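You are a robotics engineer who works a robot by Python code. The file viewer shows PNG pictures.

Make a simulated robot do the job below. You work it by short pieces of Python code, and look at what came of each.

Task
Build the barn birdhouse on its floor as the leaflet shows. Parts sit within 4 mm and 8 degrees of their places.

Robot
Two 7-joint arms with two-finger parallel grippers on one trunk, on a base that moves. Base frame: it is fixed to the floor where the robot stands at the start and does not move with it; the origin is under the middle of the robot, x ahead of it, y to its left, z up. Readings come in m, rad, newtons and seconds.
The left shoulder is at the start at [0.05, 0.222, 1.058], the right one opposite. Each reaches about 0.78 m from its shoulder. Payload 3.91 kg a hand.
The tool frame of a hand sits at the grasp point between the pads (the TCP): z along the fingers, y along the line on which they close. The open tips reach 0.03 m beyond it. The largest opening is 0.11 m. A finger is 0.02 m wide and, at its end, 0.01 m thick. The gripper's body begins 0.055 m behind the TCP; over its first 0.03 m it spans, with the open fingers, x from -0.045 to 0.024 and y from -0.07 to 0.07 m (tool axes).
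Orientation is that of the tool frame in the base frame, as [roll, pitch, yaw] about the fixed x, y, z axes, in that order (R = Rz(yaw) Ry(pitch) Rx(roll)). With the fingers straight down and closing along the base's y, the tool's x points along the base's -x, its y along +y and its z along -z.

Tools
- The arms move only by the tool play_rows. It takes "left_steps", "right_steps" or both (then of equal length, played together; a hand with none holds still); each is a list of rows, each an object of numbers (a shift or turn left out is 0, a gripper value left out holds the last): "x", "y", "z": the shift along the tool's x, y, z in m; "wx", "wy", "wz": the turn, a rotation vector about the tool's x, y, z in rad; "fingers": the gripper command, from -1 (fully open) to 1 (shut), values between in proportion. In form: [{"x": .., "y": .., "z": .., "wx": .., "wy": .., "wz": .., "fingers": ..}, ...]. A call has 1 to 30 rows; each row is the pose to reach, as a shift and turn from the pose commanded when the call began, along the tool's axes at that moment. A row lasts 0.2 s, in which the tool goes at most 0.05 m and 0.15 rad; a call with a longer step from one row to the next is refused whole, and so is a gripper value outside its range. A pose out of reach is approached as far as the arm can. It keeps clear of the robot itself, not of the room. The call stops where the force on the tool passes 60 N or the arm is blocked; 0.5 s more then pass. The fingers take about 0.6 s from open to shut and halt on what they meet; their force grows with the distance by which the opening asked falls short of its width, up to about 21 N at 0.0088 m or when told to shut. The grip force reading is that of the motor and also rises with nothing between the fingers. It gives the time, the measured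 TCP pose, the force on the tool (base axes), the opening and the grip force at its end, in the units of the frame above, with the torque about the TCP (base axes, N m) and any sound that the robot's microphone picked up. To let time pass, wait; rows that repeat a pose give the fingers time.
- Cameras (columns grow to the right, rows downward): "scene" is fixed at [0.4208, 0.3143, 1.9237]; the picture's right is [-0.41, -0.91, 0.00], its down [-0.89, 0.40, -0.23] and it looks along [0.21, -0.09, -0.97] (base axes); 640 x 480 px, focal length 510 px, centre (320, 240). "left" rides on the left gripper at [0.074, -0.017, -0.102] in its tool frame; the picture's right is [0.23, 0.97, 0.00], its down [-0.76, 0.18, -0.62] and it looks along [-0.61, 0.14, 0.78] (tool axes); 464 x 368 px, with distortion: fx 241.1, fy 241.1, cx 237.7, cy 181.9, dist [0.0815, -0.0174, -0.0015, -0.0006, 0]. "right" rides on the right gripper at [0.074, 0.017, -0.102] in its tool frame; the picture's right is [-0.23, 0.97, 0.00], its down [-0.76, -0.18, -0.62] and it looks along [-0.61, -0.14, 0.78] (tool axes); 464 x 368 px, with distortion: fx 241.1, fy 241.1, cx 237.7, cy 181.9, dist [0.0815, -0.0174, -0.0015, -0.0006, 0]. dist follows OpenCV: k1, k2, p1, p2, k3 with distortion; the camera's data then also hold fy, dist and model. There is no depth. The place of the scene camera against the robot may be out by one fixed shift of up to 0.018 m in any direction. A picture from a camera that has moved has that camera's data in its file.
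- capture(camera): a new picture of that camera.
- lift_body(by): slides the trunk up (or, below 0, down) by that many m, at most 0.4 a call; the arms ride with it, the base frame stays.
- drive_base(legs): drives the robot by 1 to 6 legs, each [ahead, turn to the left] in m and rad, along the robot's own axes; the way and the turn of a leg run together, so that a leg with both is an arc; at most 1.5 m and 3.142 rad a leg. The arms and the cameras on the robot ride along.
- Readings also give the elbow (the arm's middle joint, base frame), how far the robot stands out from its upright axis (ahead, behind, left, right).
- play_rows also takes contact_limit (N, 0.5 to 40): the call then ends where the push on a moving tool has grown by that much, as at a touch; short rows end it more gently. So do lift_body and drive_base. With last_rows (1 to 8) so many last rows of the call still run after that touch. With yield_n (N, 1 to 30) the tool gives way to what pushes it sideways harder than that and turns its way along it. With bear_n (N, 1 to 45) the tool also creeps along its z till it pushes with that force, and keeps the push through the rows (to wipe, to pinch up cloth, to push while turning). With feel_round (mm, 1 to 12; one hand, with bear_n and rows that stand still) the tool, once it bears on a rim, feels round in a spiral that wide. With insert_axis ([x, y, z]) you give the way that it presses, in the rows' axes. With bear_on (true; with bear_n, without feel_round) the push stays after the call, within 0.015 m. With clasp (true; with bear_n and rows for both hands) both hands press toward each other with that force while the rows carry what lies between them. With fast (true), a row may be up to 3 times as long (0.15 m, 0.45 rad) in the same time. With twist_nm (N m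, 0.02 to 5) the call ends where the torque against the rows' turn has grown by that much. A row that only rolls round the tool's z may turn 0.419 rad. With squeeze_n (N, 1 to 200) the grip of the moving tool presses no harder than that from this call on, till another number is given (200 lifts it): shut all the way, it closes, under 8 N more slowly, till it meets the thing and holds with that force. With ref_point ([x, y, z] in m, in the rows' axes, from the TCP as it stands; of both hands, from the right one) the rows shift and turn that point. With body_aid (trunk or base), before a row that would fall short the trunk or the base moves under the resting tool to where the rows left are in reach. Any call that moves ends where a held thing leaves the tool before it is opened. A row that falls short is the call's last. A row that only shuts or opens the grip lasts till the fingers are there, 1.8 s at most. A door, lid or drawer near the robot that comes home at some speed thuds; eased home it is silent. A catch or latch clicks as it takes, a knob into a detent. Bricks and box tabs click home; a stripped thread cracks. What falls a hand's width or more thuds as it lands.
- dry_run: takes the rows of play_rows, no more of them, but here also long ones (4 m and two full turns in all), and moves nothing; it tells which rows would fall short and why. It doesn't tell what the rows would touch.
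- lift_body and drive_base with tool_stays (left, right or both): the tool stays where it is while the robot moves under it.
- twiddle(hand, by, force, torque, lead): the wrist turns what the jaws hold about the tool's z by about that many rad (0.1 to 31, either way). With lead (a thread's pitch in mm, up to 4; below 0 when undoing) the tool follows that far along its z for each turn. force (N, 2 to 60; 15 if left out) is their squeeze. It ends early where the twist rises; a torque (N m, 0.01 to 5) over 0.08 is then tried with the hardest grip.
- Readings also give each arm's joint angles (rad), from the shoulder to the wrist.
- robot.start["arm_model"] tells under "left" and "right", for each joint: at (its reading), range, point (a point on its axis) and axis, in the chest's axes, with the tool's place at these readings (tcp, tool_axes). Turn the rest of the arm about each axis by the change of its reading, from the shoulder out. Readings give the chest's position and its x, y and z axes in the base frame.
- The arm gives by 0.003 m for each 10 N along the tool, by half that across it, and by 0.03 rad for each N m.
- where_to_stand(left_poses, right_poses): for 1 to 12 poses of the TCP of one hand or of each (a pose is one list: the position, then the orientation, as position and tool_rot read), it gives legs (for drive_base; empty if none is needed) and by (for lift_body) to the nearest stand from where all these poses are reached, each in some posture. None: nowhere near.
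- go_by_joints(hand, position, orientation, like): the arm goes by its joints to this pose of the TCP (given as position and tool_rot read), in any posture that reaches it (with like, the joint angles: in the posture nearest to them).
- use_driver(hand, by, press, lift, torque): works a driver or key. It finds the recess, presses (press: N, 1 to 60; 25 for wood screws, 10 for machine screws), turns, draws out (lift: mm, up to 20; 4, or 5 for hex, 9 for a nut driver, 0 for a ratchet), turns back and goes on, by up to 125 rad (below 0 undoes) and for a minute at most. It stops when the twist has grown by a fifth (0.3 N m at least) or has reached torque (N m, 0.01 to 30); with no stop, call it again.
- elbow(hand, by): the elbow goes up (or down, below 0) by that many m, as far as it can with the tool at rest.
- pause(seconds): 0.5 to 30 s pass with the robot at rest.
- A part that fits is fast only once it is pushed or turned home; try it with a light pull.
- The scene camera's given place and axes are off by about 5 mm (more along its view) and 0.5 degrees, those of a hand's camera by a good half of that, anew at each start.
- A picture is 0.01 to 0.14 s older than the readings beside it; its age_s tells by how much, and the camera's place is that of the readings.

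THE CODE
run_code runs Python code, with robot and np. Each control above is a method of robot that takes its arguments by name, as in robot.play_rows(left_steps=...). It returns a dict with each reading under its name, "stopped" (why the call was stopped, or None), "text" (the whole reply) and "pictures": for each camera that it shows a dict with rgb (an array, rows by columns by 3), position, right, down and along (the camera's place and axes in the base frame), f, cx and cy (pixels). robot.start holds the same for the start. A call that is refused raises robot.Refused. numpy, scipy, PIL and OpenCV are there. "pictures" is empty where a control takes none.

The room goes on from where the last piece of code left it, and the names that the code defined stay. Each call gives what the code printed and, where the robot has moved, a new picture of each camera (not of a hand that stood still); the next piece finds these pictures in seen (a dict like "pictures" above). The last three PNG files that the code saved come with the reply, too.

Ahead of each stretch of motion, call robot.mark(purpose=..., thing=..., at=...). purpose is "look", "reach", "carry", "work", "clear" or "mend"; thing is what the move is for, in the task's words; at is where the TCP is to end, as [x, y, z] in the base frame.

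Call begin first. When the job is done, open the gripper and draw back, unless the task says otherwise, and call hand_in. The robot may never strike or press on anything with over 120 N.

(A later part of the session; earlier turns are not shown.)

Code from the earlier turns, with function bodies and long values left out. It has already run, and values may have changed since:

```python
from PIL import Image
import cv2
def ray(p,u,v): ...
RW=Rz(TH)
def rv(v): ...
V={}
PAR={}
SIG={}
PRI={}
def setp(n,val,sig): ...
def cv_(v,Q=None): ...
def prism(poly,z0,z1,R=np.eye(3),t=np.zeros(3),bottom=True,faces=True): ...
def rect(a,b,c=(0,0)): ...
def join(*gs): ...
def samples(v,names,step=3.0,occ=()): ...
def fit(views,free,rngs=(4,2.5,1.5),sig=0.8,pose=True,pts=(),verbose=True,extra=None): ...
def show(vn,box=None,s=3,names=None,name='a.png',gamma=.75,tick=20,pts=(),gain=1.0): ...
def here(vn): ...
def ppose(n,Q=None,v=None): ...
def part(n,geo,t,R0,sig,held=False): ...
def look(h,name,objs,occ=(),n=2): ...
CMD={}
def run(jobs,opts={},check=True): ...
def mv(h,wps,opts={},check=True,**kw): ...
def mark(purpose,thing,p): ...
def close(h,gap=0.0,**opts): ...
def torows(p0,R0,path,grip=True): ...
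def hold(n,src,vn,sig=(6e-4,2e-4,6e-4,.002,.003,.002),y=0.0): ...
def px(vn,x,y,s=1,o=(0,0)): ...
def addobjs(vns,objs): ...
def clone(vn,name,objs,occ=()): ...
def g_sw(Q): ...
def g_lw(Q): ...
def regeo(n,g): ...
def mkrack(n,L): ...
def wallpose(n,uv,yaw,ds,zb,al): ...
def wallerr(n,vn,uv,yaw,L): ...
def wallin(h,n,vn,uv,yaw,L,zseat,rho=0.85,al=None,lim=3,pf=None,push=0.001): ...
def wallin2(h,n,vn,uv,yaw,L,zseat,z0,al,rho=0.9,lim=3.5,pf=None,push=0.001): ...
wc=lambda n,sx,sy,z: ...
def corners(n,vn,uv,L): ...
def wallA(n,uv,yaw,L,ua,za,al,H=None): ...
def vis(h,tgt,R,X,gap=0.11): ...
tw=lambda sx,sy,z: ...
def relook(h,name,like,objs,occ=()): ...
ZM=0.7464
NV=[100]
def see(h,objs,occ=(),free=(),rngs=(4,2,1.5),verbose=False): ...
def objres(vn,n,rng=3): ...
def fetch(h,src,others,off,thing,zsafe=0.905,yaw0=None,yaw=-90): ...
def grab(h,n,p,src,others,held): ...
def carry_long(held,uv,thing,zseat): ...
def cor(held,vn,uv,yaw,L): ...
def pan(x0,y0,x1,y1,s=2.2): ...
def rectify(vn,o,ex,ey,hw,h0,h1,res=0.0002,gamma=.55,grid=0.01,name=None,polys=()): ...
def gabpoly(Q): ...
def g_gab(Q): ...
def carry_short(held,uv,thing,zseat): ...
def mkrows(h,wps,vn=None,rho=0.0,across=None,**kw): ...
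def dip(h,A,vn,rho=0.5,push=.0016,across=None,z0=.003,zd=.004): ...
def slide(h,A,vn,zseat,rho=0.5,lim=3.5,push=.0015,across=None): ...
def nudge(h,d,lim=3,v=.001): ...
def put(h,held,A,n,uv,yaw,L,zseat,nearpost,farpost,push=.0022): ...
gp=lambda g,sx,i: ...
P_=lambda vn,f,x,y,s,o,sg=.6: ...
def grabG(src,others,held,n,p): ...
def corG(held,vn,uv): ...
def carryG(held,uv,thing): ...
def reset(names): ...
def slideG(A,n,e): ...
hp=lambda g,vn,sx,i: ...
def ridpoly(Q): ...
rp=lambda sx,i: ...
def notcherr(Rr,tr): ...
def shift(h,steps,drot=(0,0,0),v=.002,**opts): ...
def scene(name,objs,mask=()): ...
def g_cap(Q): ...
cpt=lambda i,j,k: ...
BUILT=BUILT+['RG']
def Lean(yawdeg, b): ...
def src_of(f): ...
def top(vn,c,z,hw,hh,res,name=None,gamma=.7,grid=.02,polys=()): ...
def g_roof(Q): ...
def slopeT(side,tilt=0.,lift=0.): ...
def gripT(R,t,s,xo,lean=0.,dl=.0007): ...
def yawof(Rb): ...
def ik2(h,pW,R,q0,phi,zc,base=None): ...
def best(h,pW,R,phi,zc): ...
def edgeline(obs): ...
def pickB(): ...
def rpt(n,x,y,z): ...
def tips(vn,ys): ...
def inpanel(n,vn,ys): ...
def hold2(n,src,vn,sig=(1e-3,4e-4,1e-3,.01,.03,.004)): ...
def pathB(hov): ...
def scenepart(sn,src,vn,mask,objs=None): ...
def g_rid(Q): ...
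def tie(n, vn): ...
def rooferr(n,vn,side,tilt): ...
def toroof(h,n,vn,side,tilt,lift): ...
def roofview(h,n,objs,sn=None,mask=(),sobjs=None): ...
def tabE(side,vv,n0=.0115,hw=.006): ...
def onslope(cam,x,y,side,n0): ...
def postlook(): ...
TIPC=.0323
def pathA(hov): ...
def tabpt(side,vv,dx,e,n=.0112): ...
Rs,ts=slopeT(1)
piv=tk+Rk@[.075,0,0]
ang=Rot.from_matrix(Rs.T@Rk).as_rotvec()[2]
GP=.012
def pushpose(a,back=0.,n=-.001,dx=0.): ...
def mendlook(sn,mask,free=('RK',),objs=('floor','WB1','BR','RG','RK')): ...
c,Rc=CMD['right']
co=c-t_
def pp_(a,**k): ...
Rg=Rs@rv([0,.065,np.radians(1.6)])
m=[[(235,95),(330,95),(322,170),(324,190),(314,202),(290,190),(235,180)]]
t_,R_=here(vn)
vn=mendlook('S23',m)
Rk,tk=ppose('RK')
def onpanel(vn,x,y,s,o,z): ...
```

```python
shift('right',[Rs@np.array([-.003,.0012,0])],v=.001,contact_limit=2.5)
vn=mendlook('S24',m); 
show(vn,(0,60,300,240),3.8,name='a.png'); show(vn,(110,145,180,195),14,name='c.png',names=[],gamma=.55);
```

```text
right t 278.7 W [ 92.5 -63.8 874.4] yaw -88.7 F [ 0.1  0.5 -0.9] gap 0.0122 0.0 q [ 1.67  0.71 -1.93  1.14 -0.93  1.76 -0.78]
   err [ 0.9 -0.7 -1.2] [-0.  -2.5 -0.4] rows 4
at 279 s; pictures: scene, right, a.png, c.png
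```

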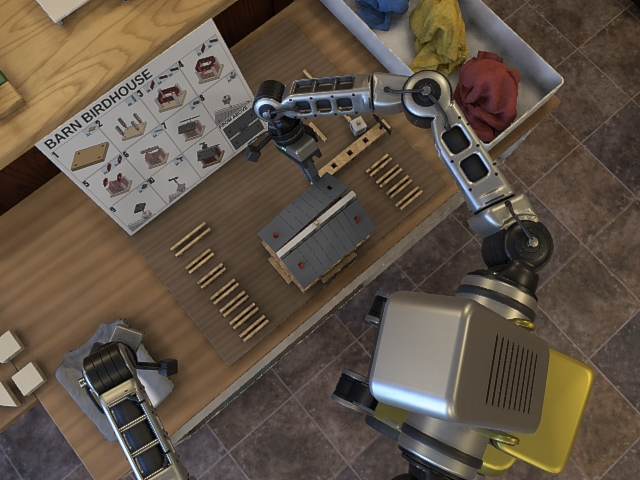

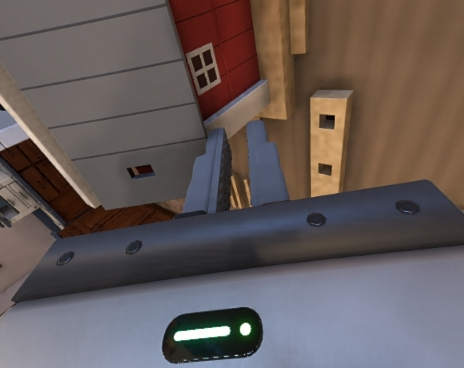

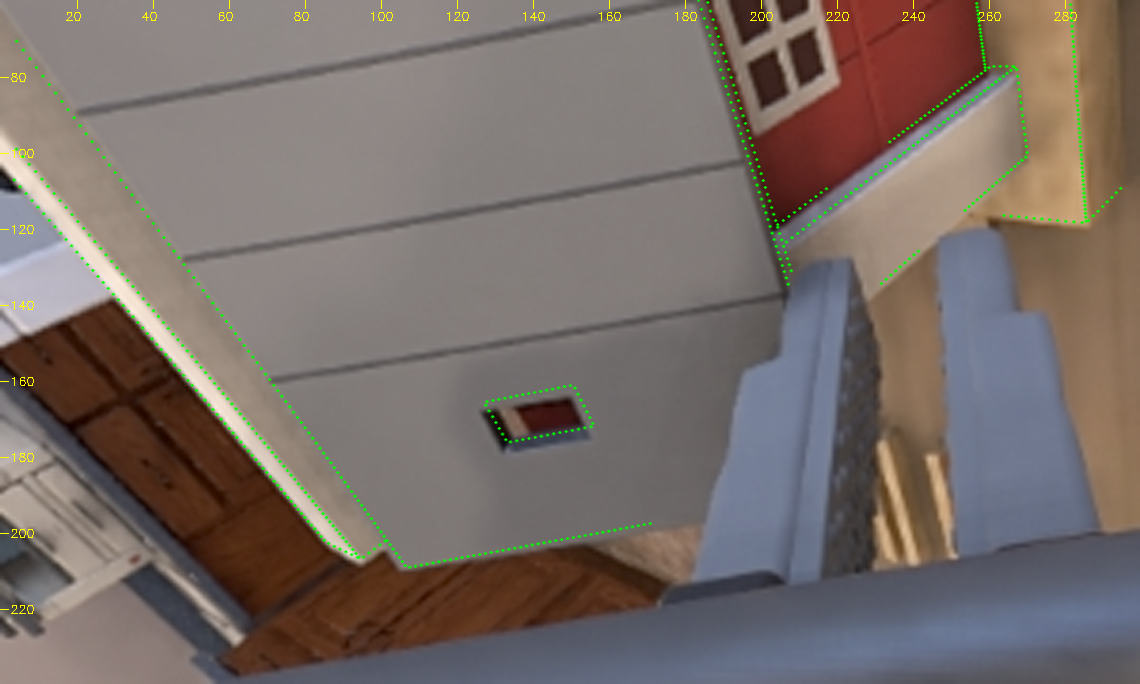

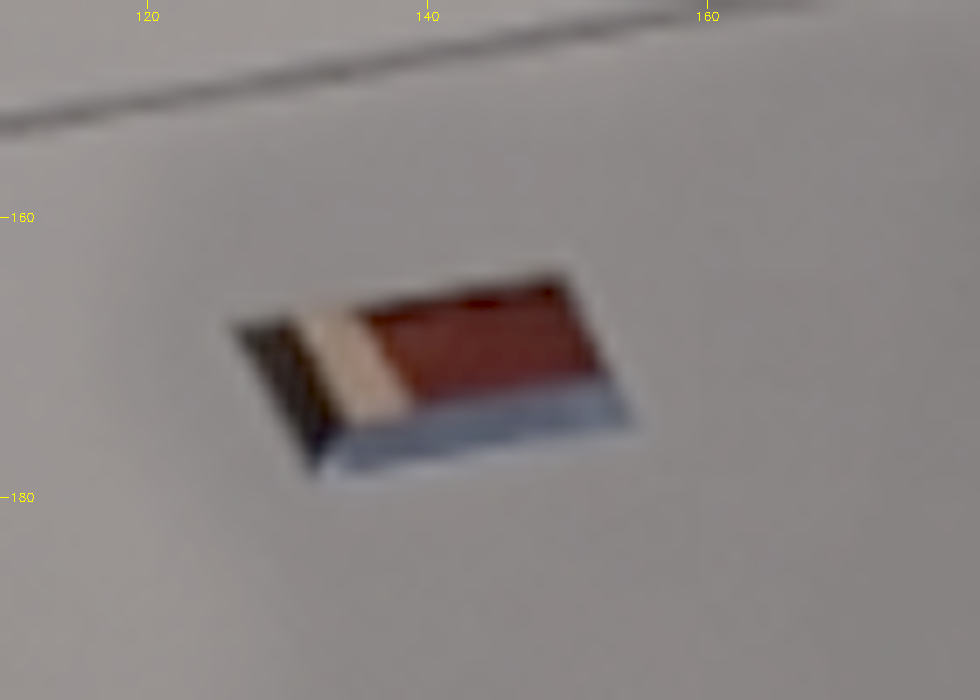

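```python
Rk,tk=ppose('RK'); part('RK',g_roof,tk+Rs@[-.002,.0005,0],Rk,[.003,.003,.003,.08,.04,.04])
for k in('RG','RF','BR'): PRI[k]=PAR[k].copy()
PRI['RG'][4]=0; SIG['RG'][:]=[.002,.003,.0005,.005,.02,.015]; SIG['RF'][:]=[.002,.003,.0005,.005,.02,.015]; PRI['RF'][[2,4]]=[.881,0]
fit([vn,'S24'],['RK','RG','RF','BR'],rngs=(4,3,2,1.5),verbose=2); rooferr('RK',vn,1,0); rooferr('RF',vn,-1,0)
print([onpanel(vn,x,y,14,(110,145),0) for x,y in[(355,315),(415,400),(345,425),(605,380)]])
show(vn,(0,60,300,240),3.8,name='a.png'); show('S24',(245,160,380,300),8,name='b.png',names=[]);
```

```text
{'R173': (388, 0.12), 'S24': (173, 0.17)}
  RK [ 26.4   8.  886.4 -13.3 -24.1 -13.3] +- [0.2 0.2 0.3 2.6 5.6 3.2]
  RG [-14.9   8.2 887.5  -1.1  29.9  -0.7] +- [0.4 0.4 0.4 2.3 7.7 3.1]
  RF [-52.2   8.2 880.9   1.2  -3.7   0.6] +- [ 0.4  0.2  0.5  4.6 16.8  4.8]
  BR [ 39.5 -66.9 861.5  11.5 -17.1  16.8] +- [ 1.   0.7  0.3  7.7 11.7 13.2]
  v_R173 [ 0.3  0.4 -0.9  0.2 -0.2  0.2] +- [0.3 0.3 0.4 1.4 1.8 1.7]
hole errs (x,e,n) [[-0.5, 3.4, 8.3], [-0.8, 2.6, -1.3]] rot [-3.3 64.2 -5.2]
hole errs (x,e,n) [[0.4, -5.0, 2.4], [0.4, -5.1, 2.2]] rot [ 2.1  1.3 -0.2]
[array([-73.8,   5.1,  -0. ]), array([-78.6,   4.5,   0. ]), array([-79.3,   8.2,  -0. ]), array([-79.1,  -4.4,  -0. ])]
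at 279 s; pictures: a.png, b.png
```

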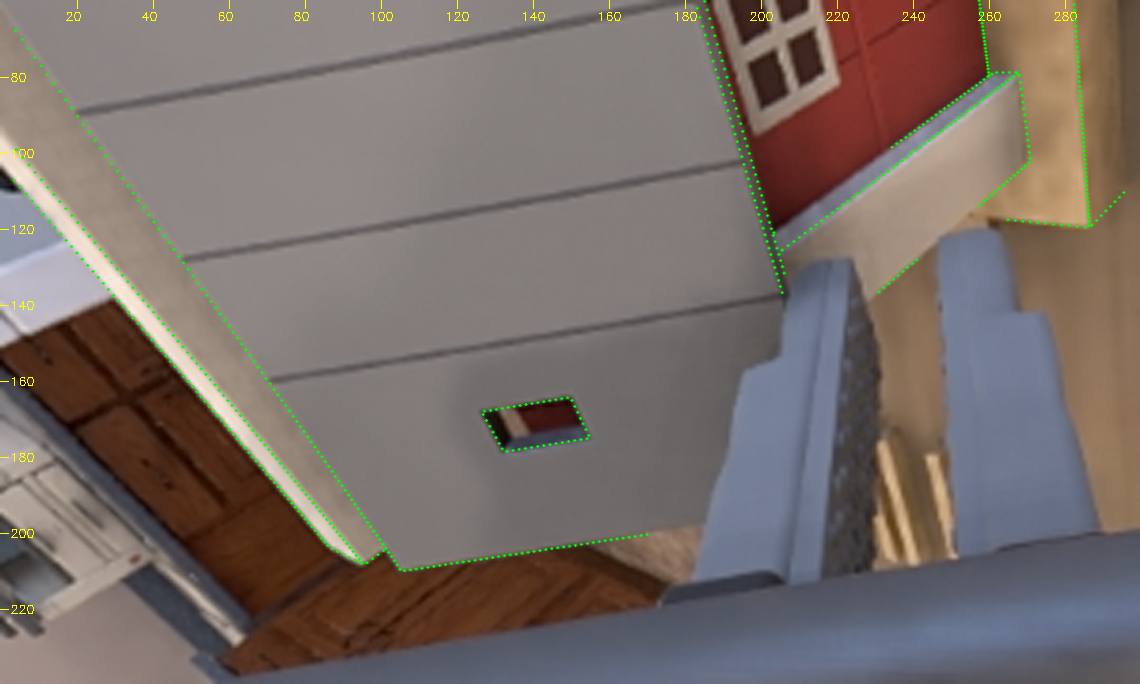

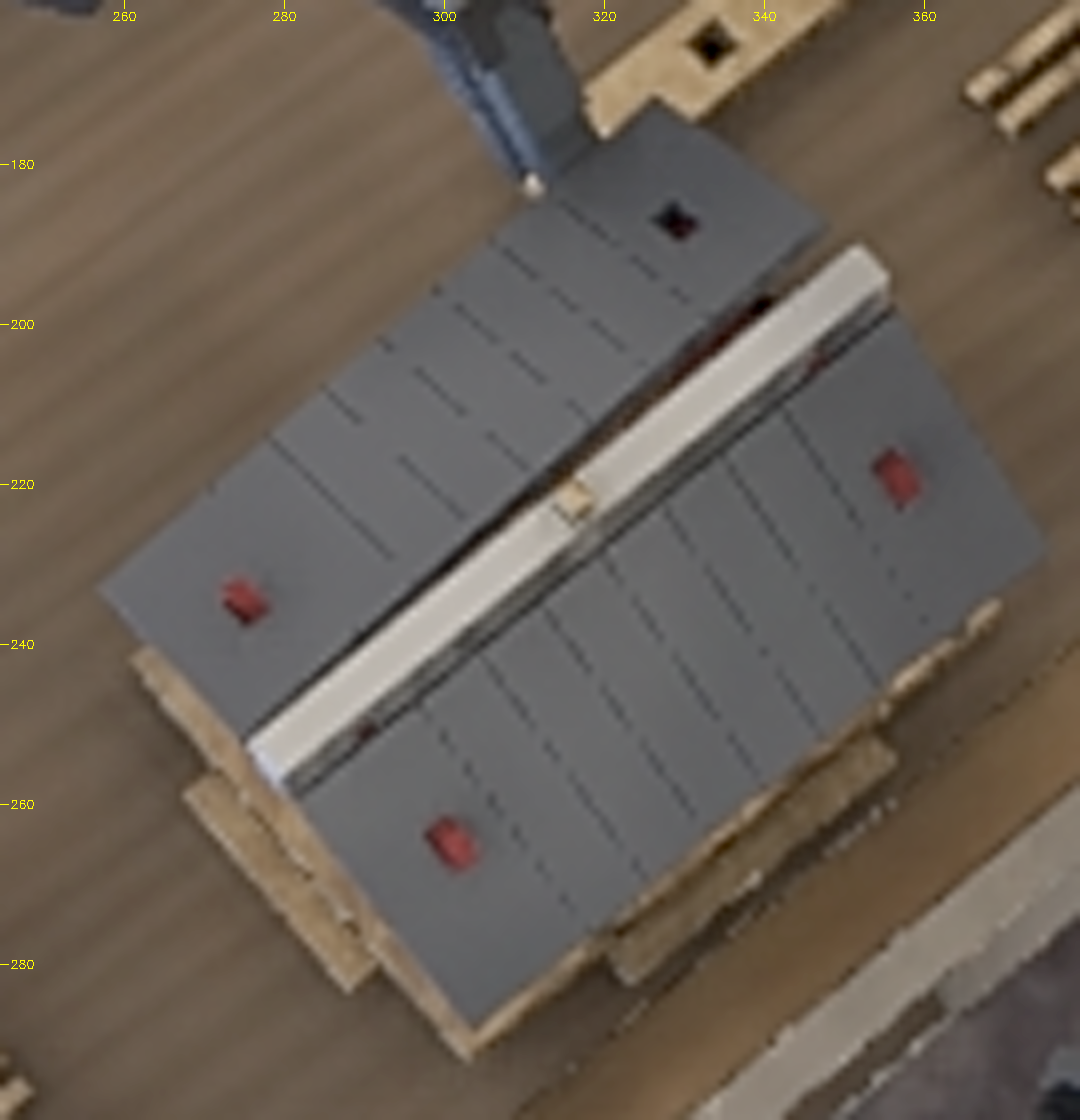

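```python
RLp=Lean(0,17); zt_=(RW.T@RLp)[:,2]; Rk,tk=ppose('RK'); vend=(tk+Rk@[.1,0,.0025])[1]; print(vend)
pLp=np.array([.036,vend+.0308,.883])-zt_*TIPC
mark('mend','roof panel',pLp)
job=mkrows('left',[(pLp+[0,.07,.004],RLp),(pLp+[0,.011,0],RLp)],v=[.04,.02],rad=.03)
run({'left':job})
NV[0]+=1; vn='L%d'%NV[0]; look('left',vn,['floor','RG','RF','RK','GL','FL','WL1','WL2','HC'],[o for o in BUILT if o not in('floor','RG','RF','GL','FL','WL1','WL2')],n=6); nL1=vn
show(vn,(0,0,330,250),3.4,name='a.png',gamma=.5);
```

```text
0.10797843017962361
left t 281.2 W [ 25.5 149.6 912.8] yaw 0.1 F [ 0.5 -0.2 -0.1] gap 0.0416 21.0 q [ 1.62  0.16 -1.57  1.49  1.39 -1.4   0.91]
   err [-1.  -0.2 -1.1] [-1.5  3.7  1.2] rows 10
at 281 s; pictures: scene, left, a.png
```

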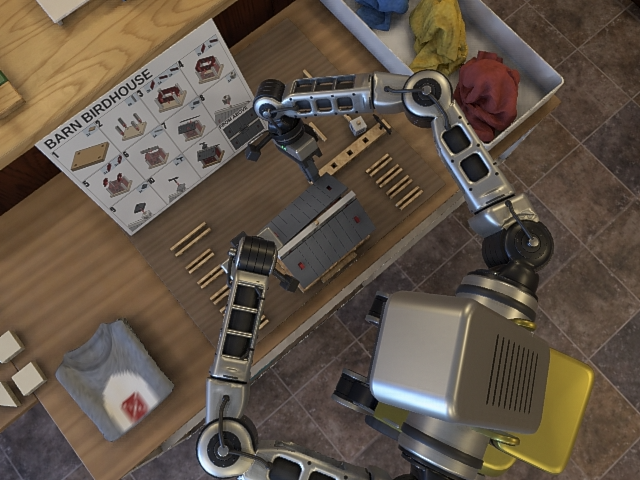

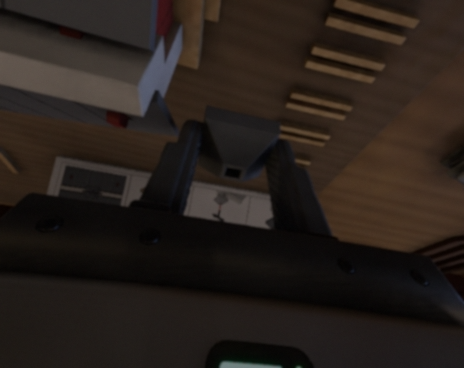

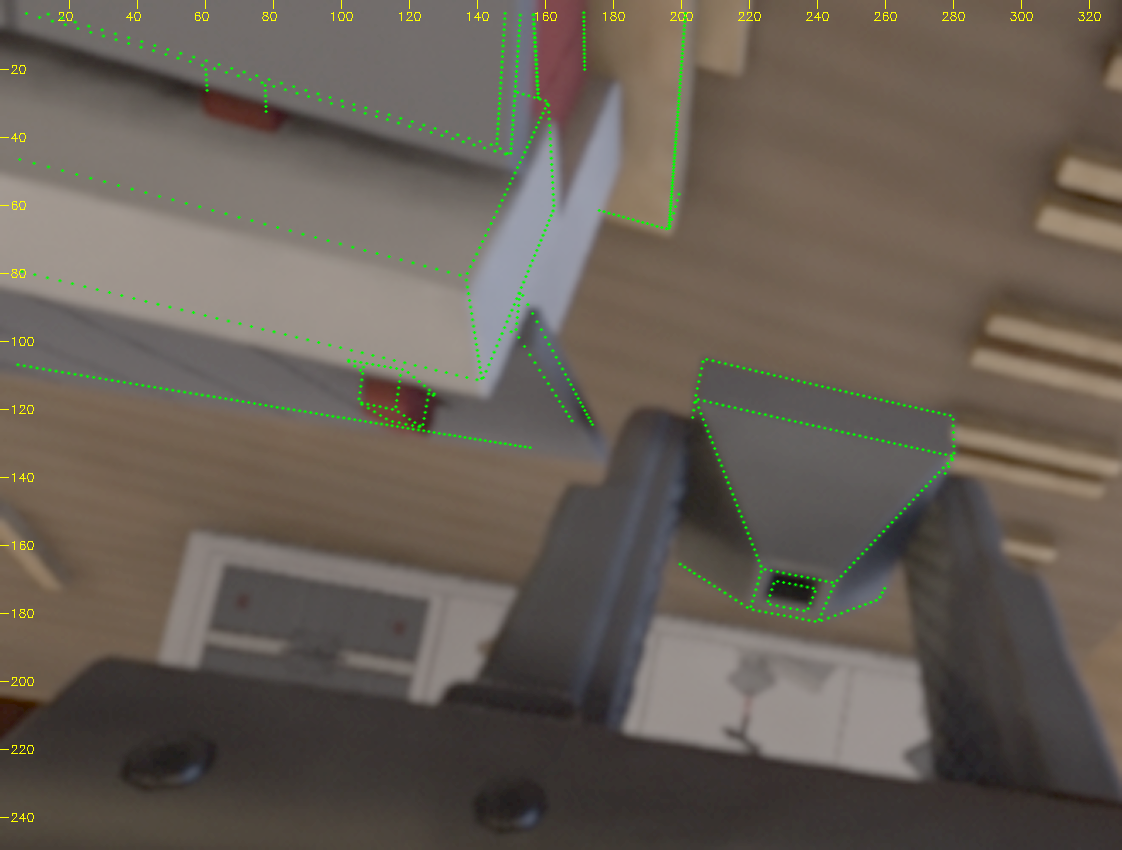

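```python
setp('v_'+vn,[-.002,-.0015,0,0,0,0],[.002]*3+[.002]*3); V[vn]['objs']=['floor','RG','RF','RK','BL']; V[vn]['occ']=['GL','HC','WL1','WL2']
fit([vn],[],rngs=(5,3,2),verbose=2); t_,R_=here(vn)
print('outer tip corners',[((t_+R_@[x,-.0308,TIPC])*1000).round(1) for x in(-.01,.01)],R_[:,1].round(2))
show(vn,(0,0,330,250),3.4,name='a.png',gamma=.5,pts=[t_+R_@[x,-.0308,TIPC] for x in(-.01,.01)]);
```

```text
{'L174': (242, 0.37)}
  v_L174 [ 0.8 -1.7 -3.1  0.5  2.1 -2.3] +- [0.3 0.1 0.3 0.8 0.7 1.3]
outer tip corners [array([ 45.1, 117. , 881.7]), array([ 26., 117., 876.])] [ 0.  1. -0.]
at 281 s; pictures: a.png
```

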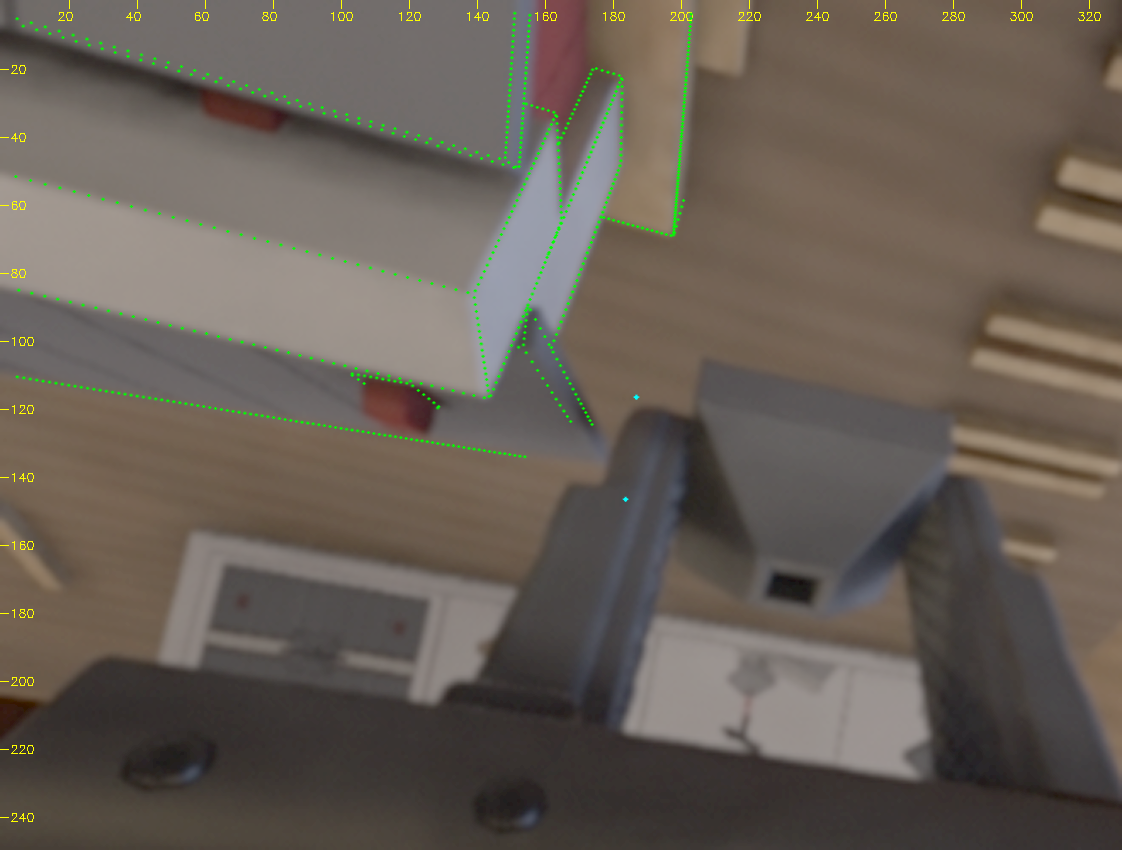

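```python
shift('left',[[0,-.007,.002],[0,-.0105,.002]],v=[.003,.001],contact_limit=2.0)
vn=mendlook('S25',m+[[(225,230),(280,230),(300,280),(300,300),(225,300)]])
show(vn,(0,60,300,240),3.8,name='a.png'); show(vn,(110,145,180,195),14,name='c.png',names=[],gamma=.55);
```

```text
left t 282.7 W [ 27.1 139.  914.3] yaw -0.0 F [-0.3  0.8  0.1] gap 0.0416 21.2 q [ 1.63  0.13 -1.59  1.48  1.39 -1.39  0.94]
   err [ 0.6 -0.2 -1.6] [ 5.3 -2.3  1.3] rows 6
at 283 s; pictures: scene, left, a.png, c.png
```

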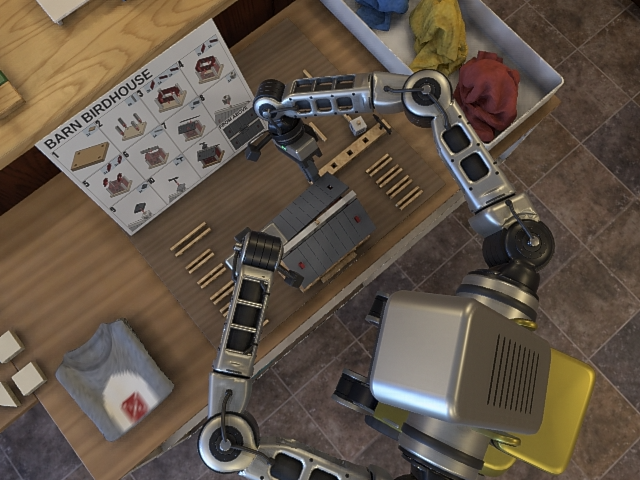

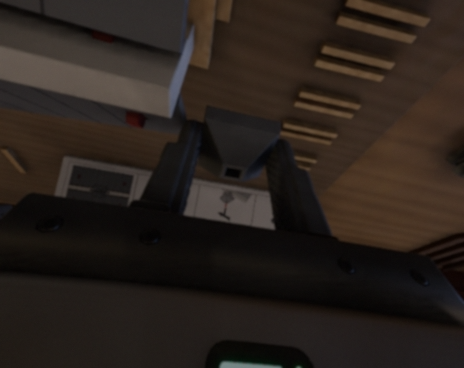

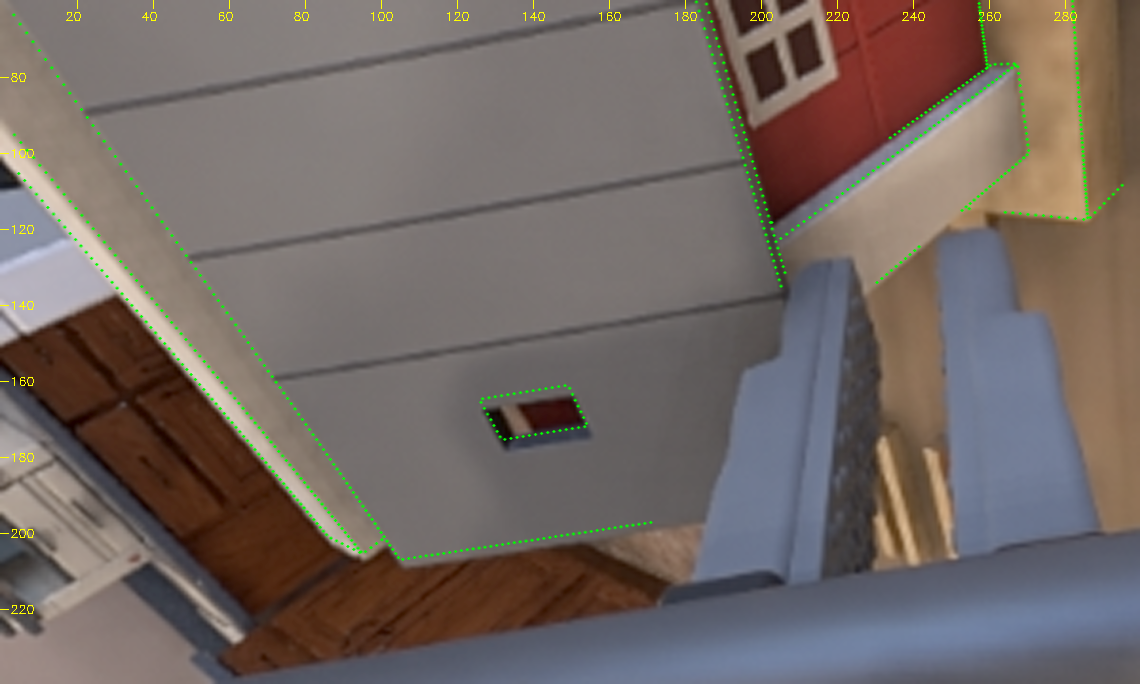

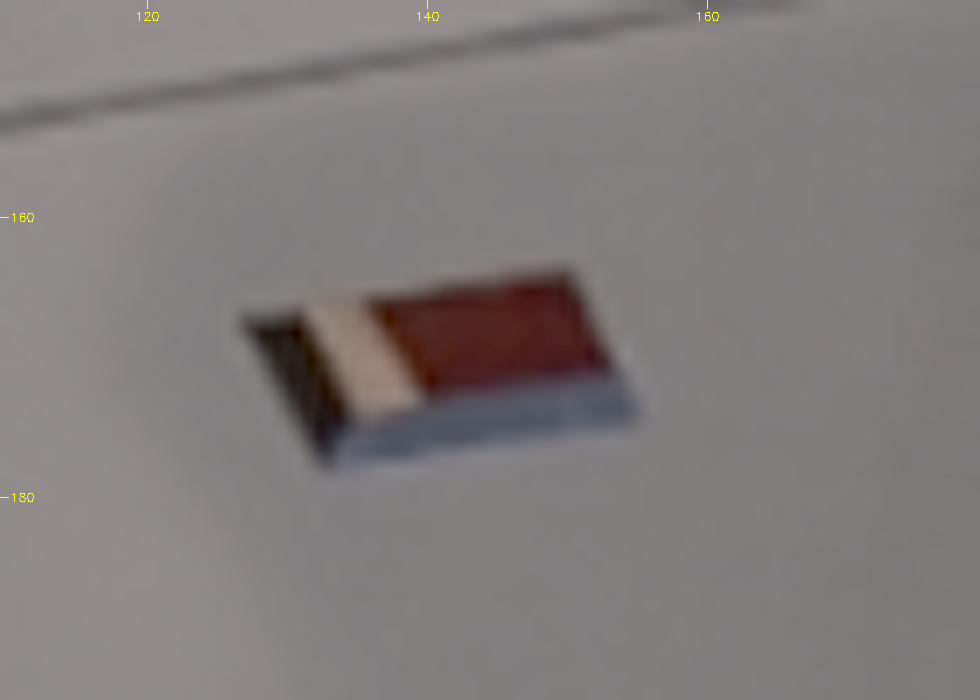

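```python
def leftlook():
    NV[0]+=1; vn='L%d'%NV[0]; look('left',vn,['floor','RG','RF','RK','BL'],['GL','HC','WL1','WL2'],n=6); setp('v_'+vn,[.0008,-.0017,-.003,0,0,0],[.0015]*3+[.002]*3)
    fit([vn],[],rngs=(4,3,2),verbose=2); t_,R_=here(vn)
    print('outer tip corners',[((t_+R_@[x,-.0308,TIPC])*1000).round(1) for x in(-.01,.01)]); return vn
nL2=leftlook(); show(nL2,(100,40,260,170),7,name='a.png',gamma=.5);
```

```text
{'L176': (147, 0.33)}
  v_L176 [-0.8 -1.8 -2.4  3.6  0.6  3.4] +- [0.3 0.1 0.4 0.9 0.8 1.4]
outer tip corners [array([ 45.2, 106. , 884.8]), array([ 26.1, 106. , 878.9])]
at 283 s; pictures: a.png
```

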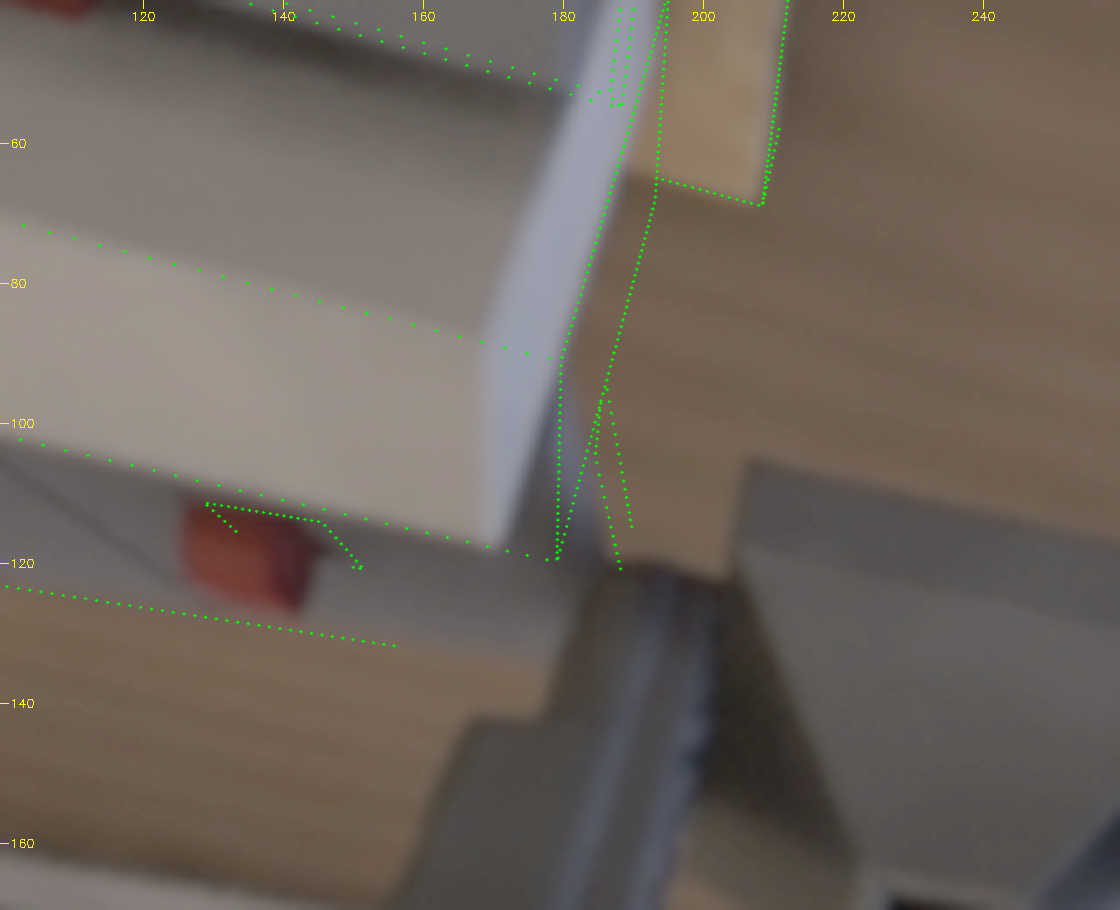

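```python
vr='R175'
for k in('RG','RF','RK','BR'): PRI[k]=PAR[k].copy(); 
for k in('RG','RF','RK'): SIG[k][:]=[.001,.003,.0006,.006,.015,.01]; PAR[k][1]-=.0015
fit([vr,'S25'],['RK','RG','RF','BR'],rngs=(3,2,1.5),verbose=2); rooferr('RK',vr,1,0); rooferr('RF',vr,-1,0)
print(V[vr]['P0'],V['R173']['P0'])
fit([nL2],[],rngs=(8,5,3,2),verbose=2)
show(vr,(0,60,330,240),3.4,name='a.png'); show('S25',(245,160,380,300),8,name='b.png'); show(nL2,(0,0,260,170),4.4,name='c.png',gamma=.5);
```

```text
{'R175': (387, 0.12), 'S25': (126, 0.1)}
  RK [ 26.6   6.6 886.4 -15.  -29.3 -12.6] +- [0.2 0.3 0.3 2.9 5.5 3.4]
  RG [-15.    7.3 887.6  -0.7  36.8   1.1] +- [0.3 0.3 0.4 2.4 7.1 3.5]
  RF [-52.2   7.6 880.8   1.2  -4.3   2.9] +- [ 0.5  0.3  0.6  5.7 14.2  5. ]
  BR [ 39.6 -67.  861.5  11.3 -15.   21.1] +- [ 1.   0.7  0.3  7.2 11.6 12.8]
  v_R175 [ 0.9 -0.1 -1.  -0.5 -0.5  0.1] +- [0.3 0.3 0.4 1.5 1.8 1.7]
hole errs (x,e,n) [[-1.9, 3.3, 8.5], [-2.2, 2.4, -1.4]] rot [-8.5 66.  -5.8]
hole errs (x,e,n) [[1.0, -5.2, 2.5], [1.0, -4.9, 2.1]] rot [2.6 2.7 1.7]
[ 0.0923 -0.064   0.8746] [ 0.0923 -0.0636  0.8738]
{'L176': (134, 0.37)}
  v_L176 [ 0.1 -0.9 -3.4 -0.7  1.6  0.4] +- [0.3 0.1 0.4 1.  0.8 1.6]
at 283 s; pictures: a.png, b.png, c.png
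```

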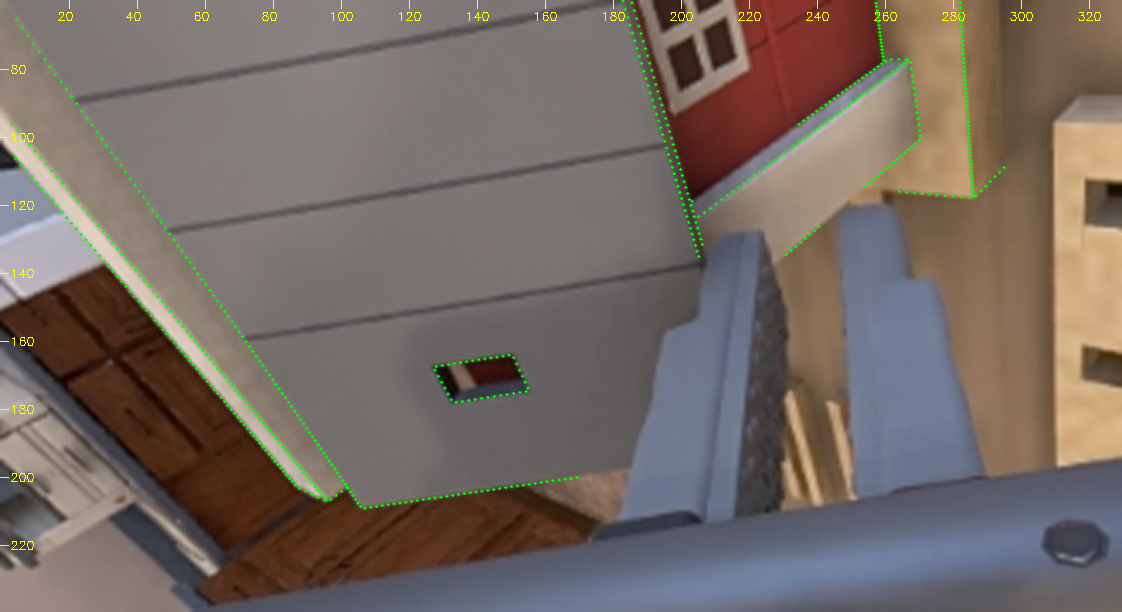

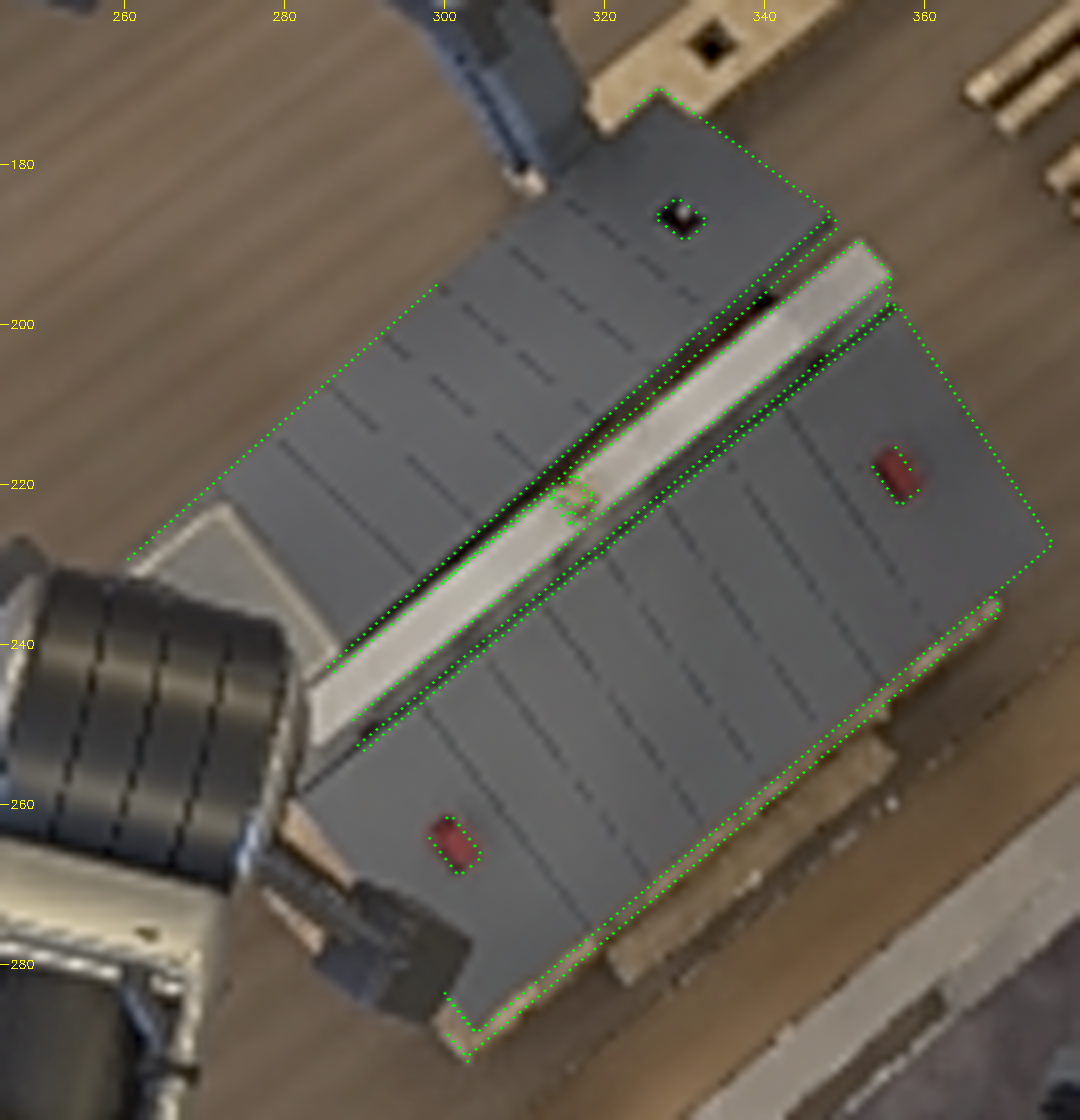

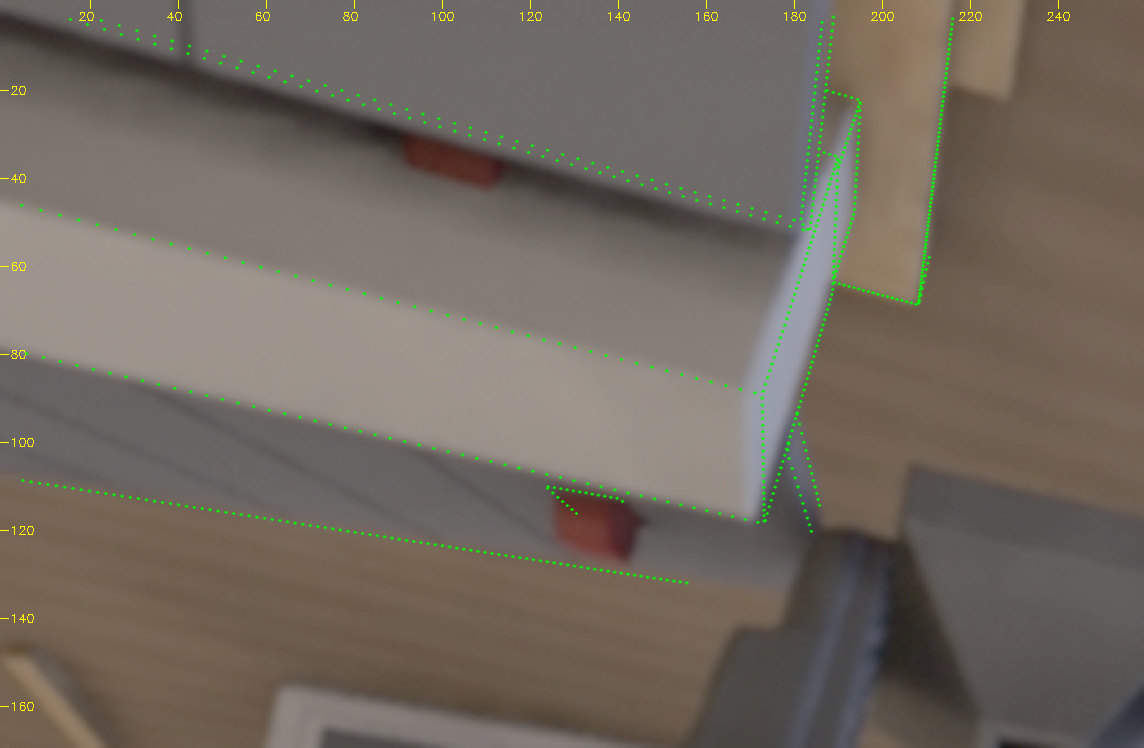

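```python
shift('left',[[0,-.0025,0]],v=.001,contact_limit=2.0)
mm=m+[[(225,230),(272,220),(290,240),(305,280),(300,300),(225,300)]]
vn=mendlook('S26',mm)
for k in('RG','RF','RK'): PAR[k][1]-=.002; PRI[k][1]=PAR[k][1]
fit([vn,'S26'],['RK','RG','RF','BR'],rngs=(3,2,1.5),verbose=2); rooferr('RK',vn,1,0); rooferr('RF',vn,-1,0)
show(vn,(0,60,300,240),3.8,name='a.png'); show(vn,(110,145,180,195),14,name='c.png',names=[],gamma=.55);
```

```text
left t 283.5 W [ 26.4 136.4 913.9] yaw -0.0 F [0.2 0.7 0.8] gap 0.0416 20.6 q [ 1.63  0.13 -1.59  1.48  1.39 -1.39  0.94]
   err [-0.2 -0.4 -2. ] [ 5.3 -2.3  1.3] rows 3
{'R177': (322, 0.12), 'S26': (105, 0.12)}
  RK [ 25.7   5.  886.2 -13.6 -11.2  -9.6] +- [0.4 0.4 0.3 3.6 7.6 5.2]
  RG [-14.9   6.4 887.5  -1.2  39.4  -0.1] +- [0.3 0.4 0.4 2.4 7.2 4.2]
  RF [-52.1   6.9 880.9   0.9  -5.3   1.4] +- [ 0.7  0.3  0.6  5.7 14.3  7.2]
  BR [ 40.  -67.5 861.5  16.2 -11.   17. ] +- [ 1.   0.7  0.3  7.3 11.5 12.7]
  v_R177 [ 0.9 -0.1 -1.  -0.3 -0.8  0.1] +- [0.3 0.3 0.4 1.6 1.8 1.7]
hole errs (x,e,n) [[-3.5, 3.6, 7.8], [-3.8, 3.3, -2.1]] rot [ 9.5 66.5 -1.9]
hole errs (x,e,n) [[1.7, -5.0, 2.4], [1.7, -4.9, 2.1]] rot [3.6 1.5 0.7]
at 284 s; pictures: scene, a.png, c.png
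```

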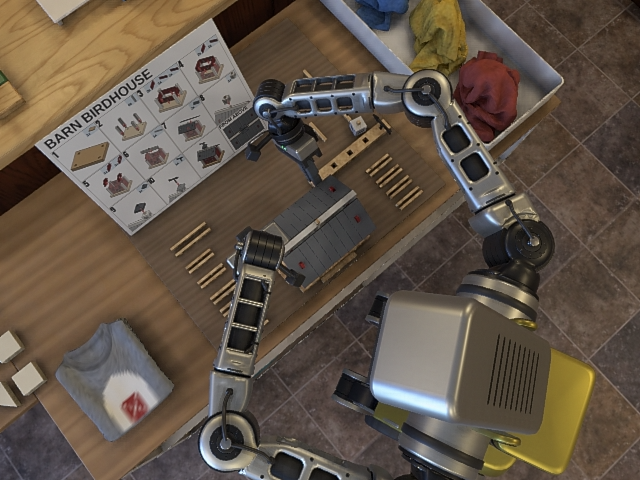

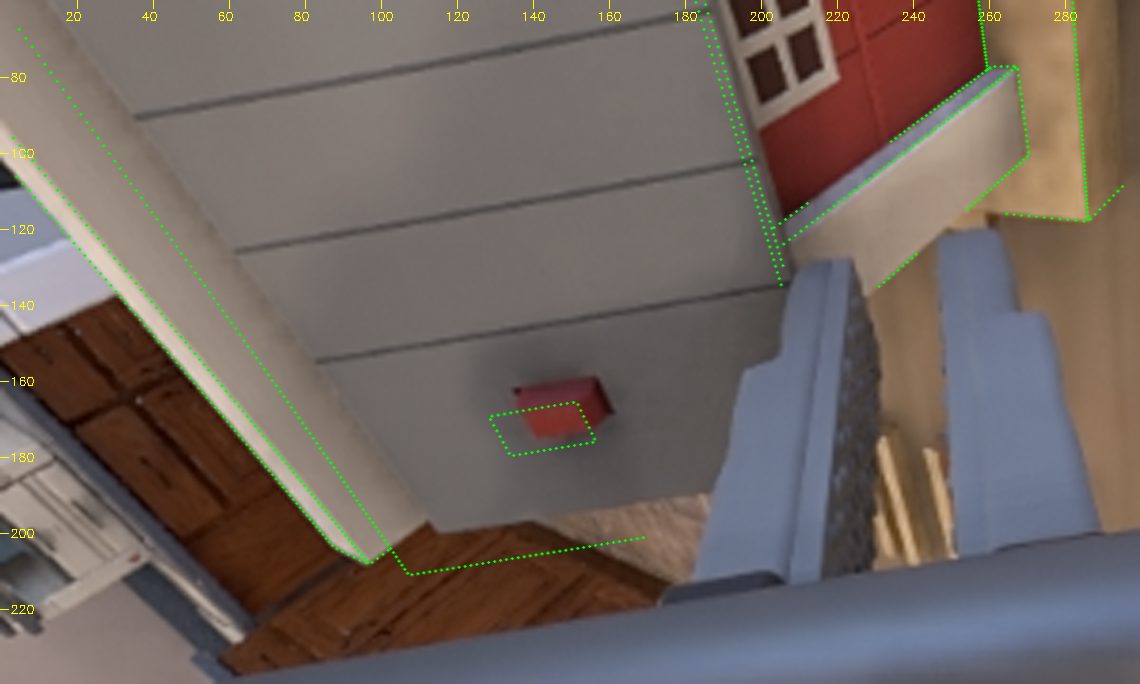

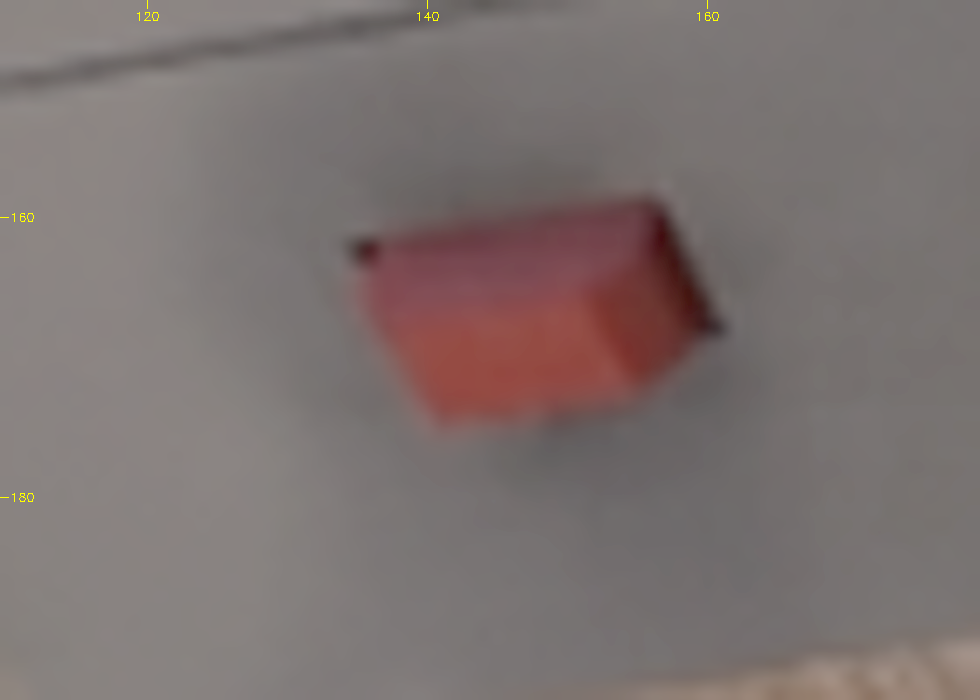

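```python
part('RK',g_roof,slopeT(1)[1]+[-.0037,-.0035,0],slopeT(1)[0],[.002,.002,.001,.01,.015,.01]); 
fit([vn,'S26'],['RK','RG','RF'],rngs=(4,3,2,1.5),verbose=2); rooferr('RK',vn,1,0)
if 'RK' not in BUILT: BUILT.append('RK')
setp('cup_d',[.015,.030,.004,.0095,.0013,.0016],[.002,.004,.001,.002,.0003,.0003])
def g_cup(Q):
    a,H,pg,ph,c1,c2=Q['cup_d']
    A_=np.c_[rect(pg,pg),np.full(4,H+ph)]; B_=np.c_[rect(pg-c1,pg-c1),np.full(4,H+ph+c2)]
    E=np.concatenate([np.stack([A_,B_],1),np.stack([B_,np.roll(B_,-1,0)],1)])
    return join(prism(rect(a,a),0,H),prism(rect(pg,pg),H,H+ph),(E,[B_]+[np.array([A_[i],A_[(i+1)%4],B_[(i+1)%4],B_[i]]) for i in range(4)]))
part('CU',g_cup,[.140,-.2495,ZM],rv([0,0,-.22]),[.004,.004,.0003,.001,.001,.1])
ims=[]
for n_,b in[('R148',(255,55,315,115)),('R126',(110,165,170,225)),('S9',(338,100,378,140))]:
    ims.append(cv2.resize(show(n_,b,9 if n_!='S9' else 13,names=['CU'],name=None,tick=10),(540,540)))
Image.fromarray(np.hstack(ims)).save('a.png')
print([(n_,len(samples(V[n_],['CU'],2.0)[0])) for n_ in V if n_[0]=='R' and n_[1:].isdigit() and len(samples(V[n_],['CU'],2.0)[0])>70])
```

```text
{'R177': (343, 0.11), 'S26': (124, 0.07)}
  RK [ 23.4   4.  881.9  -0.4  -7.6  -8.3] +- [0.2 0.2 0.3 2.9 5.1 3.5]
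  RG [-14.9   6.3 887.4  -1.   39.   -0.4] +- [0.3 0.3 0.3 2.3 7.1 3.5]
  RF [-52.1   6.9 880.9   0.9  -5.3   1.4] +- [ 0.7  0.3  0.6  5.7 14.3  7.2]
  v_R177 [ 0.8 -0.2 -1.  -0.1 -1.1 -0.1] +- [0.3 0.2 0.4 1.4 1.7 1.6]
hole errs (x,e,n) [[-4.6, 3.4, -2.3], [-4.6, 2.3, -1.6]] rot [-7.6 -4.4 -7. ]
[('R2', 93), ('R3', 88), ('R4', 88), ('R5', 136), ('R6', 160), ('R11', 133), ('R12', 153), ('R20', 126), ('R21', 72), ('R25', 258), ('R26', 260), ('R27', 94), ('R28', 83), ('R35', 91), ('R36', 91), ('R119', 97), ('R120', 98), ('R121', 88), ('R122', 87), ('R126', 91), ('R127', 91), ('R129', 121), ('R148', 120)]
at 284 s; pictures: a.png
```

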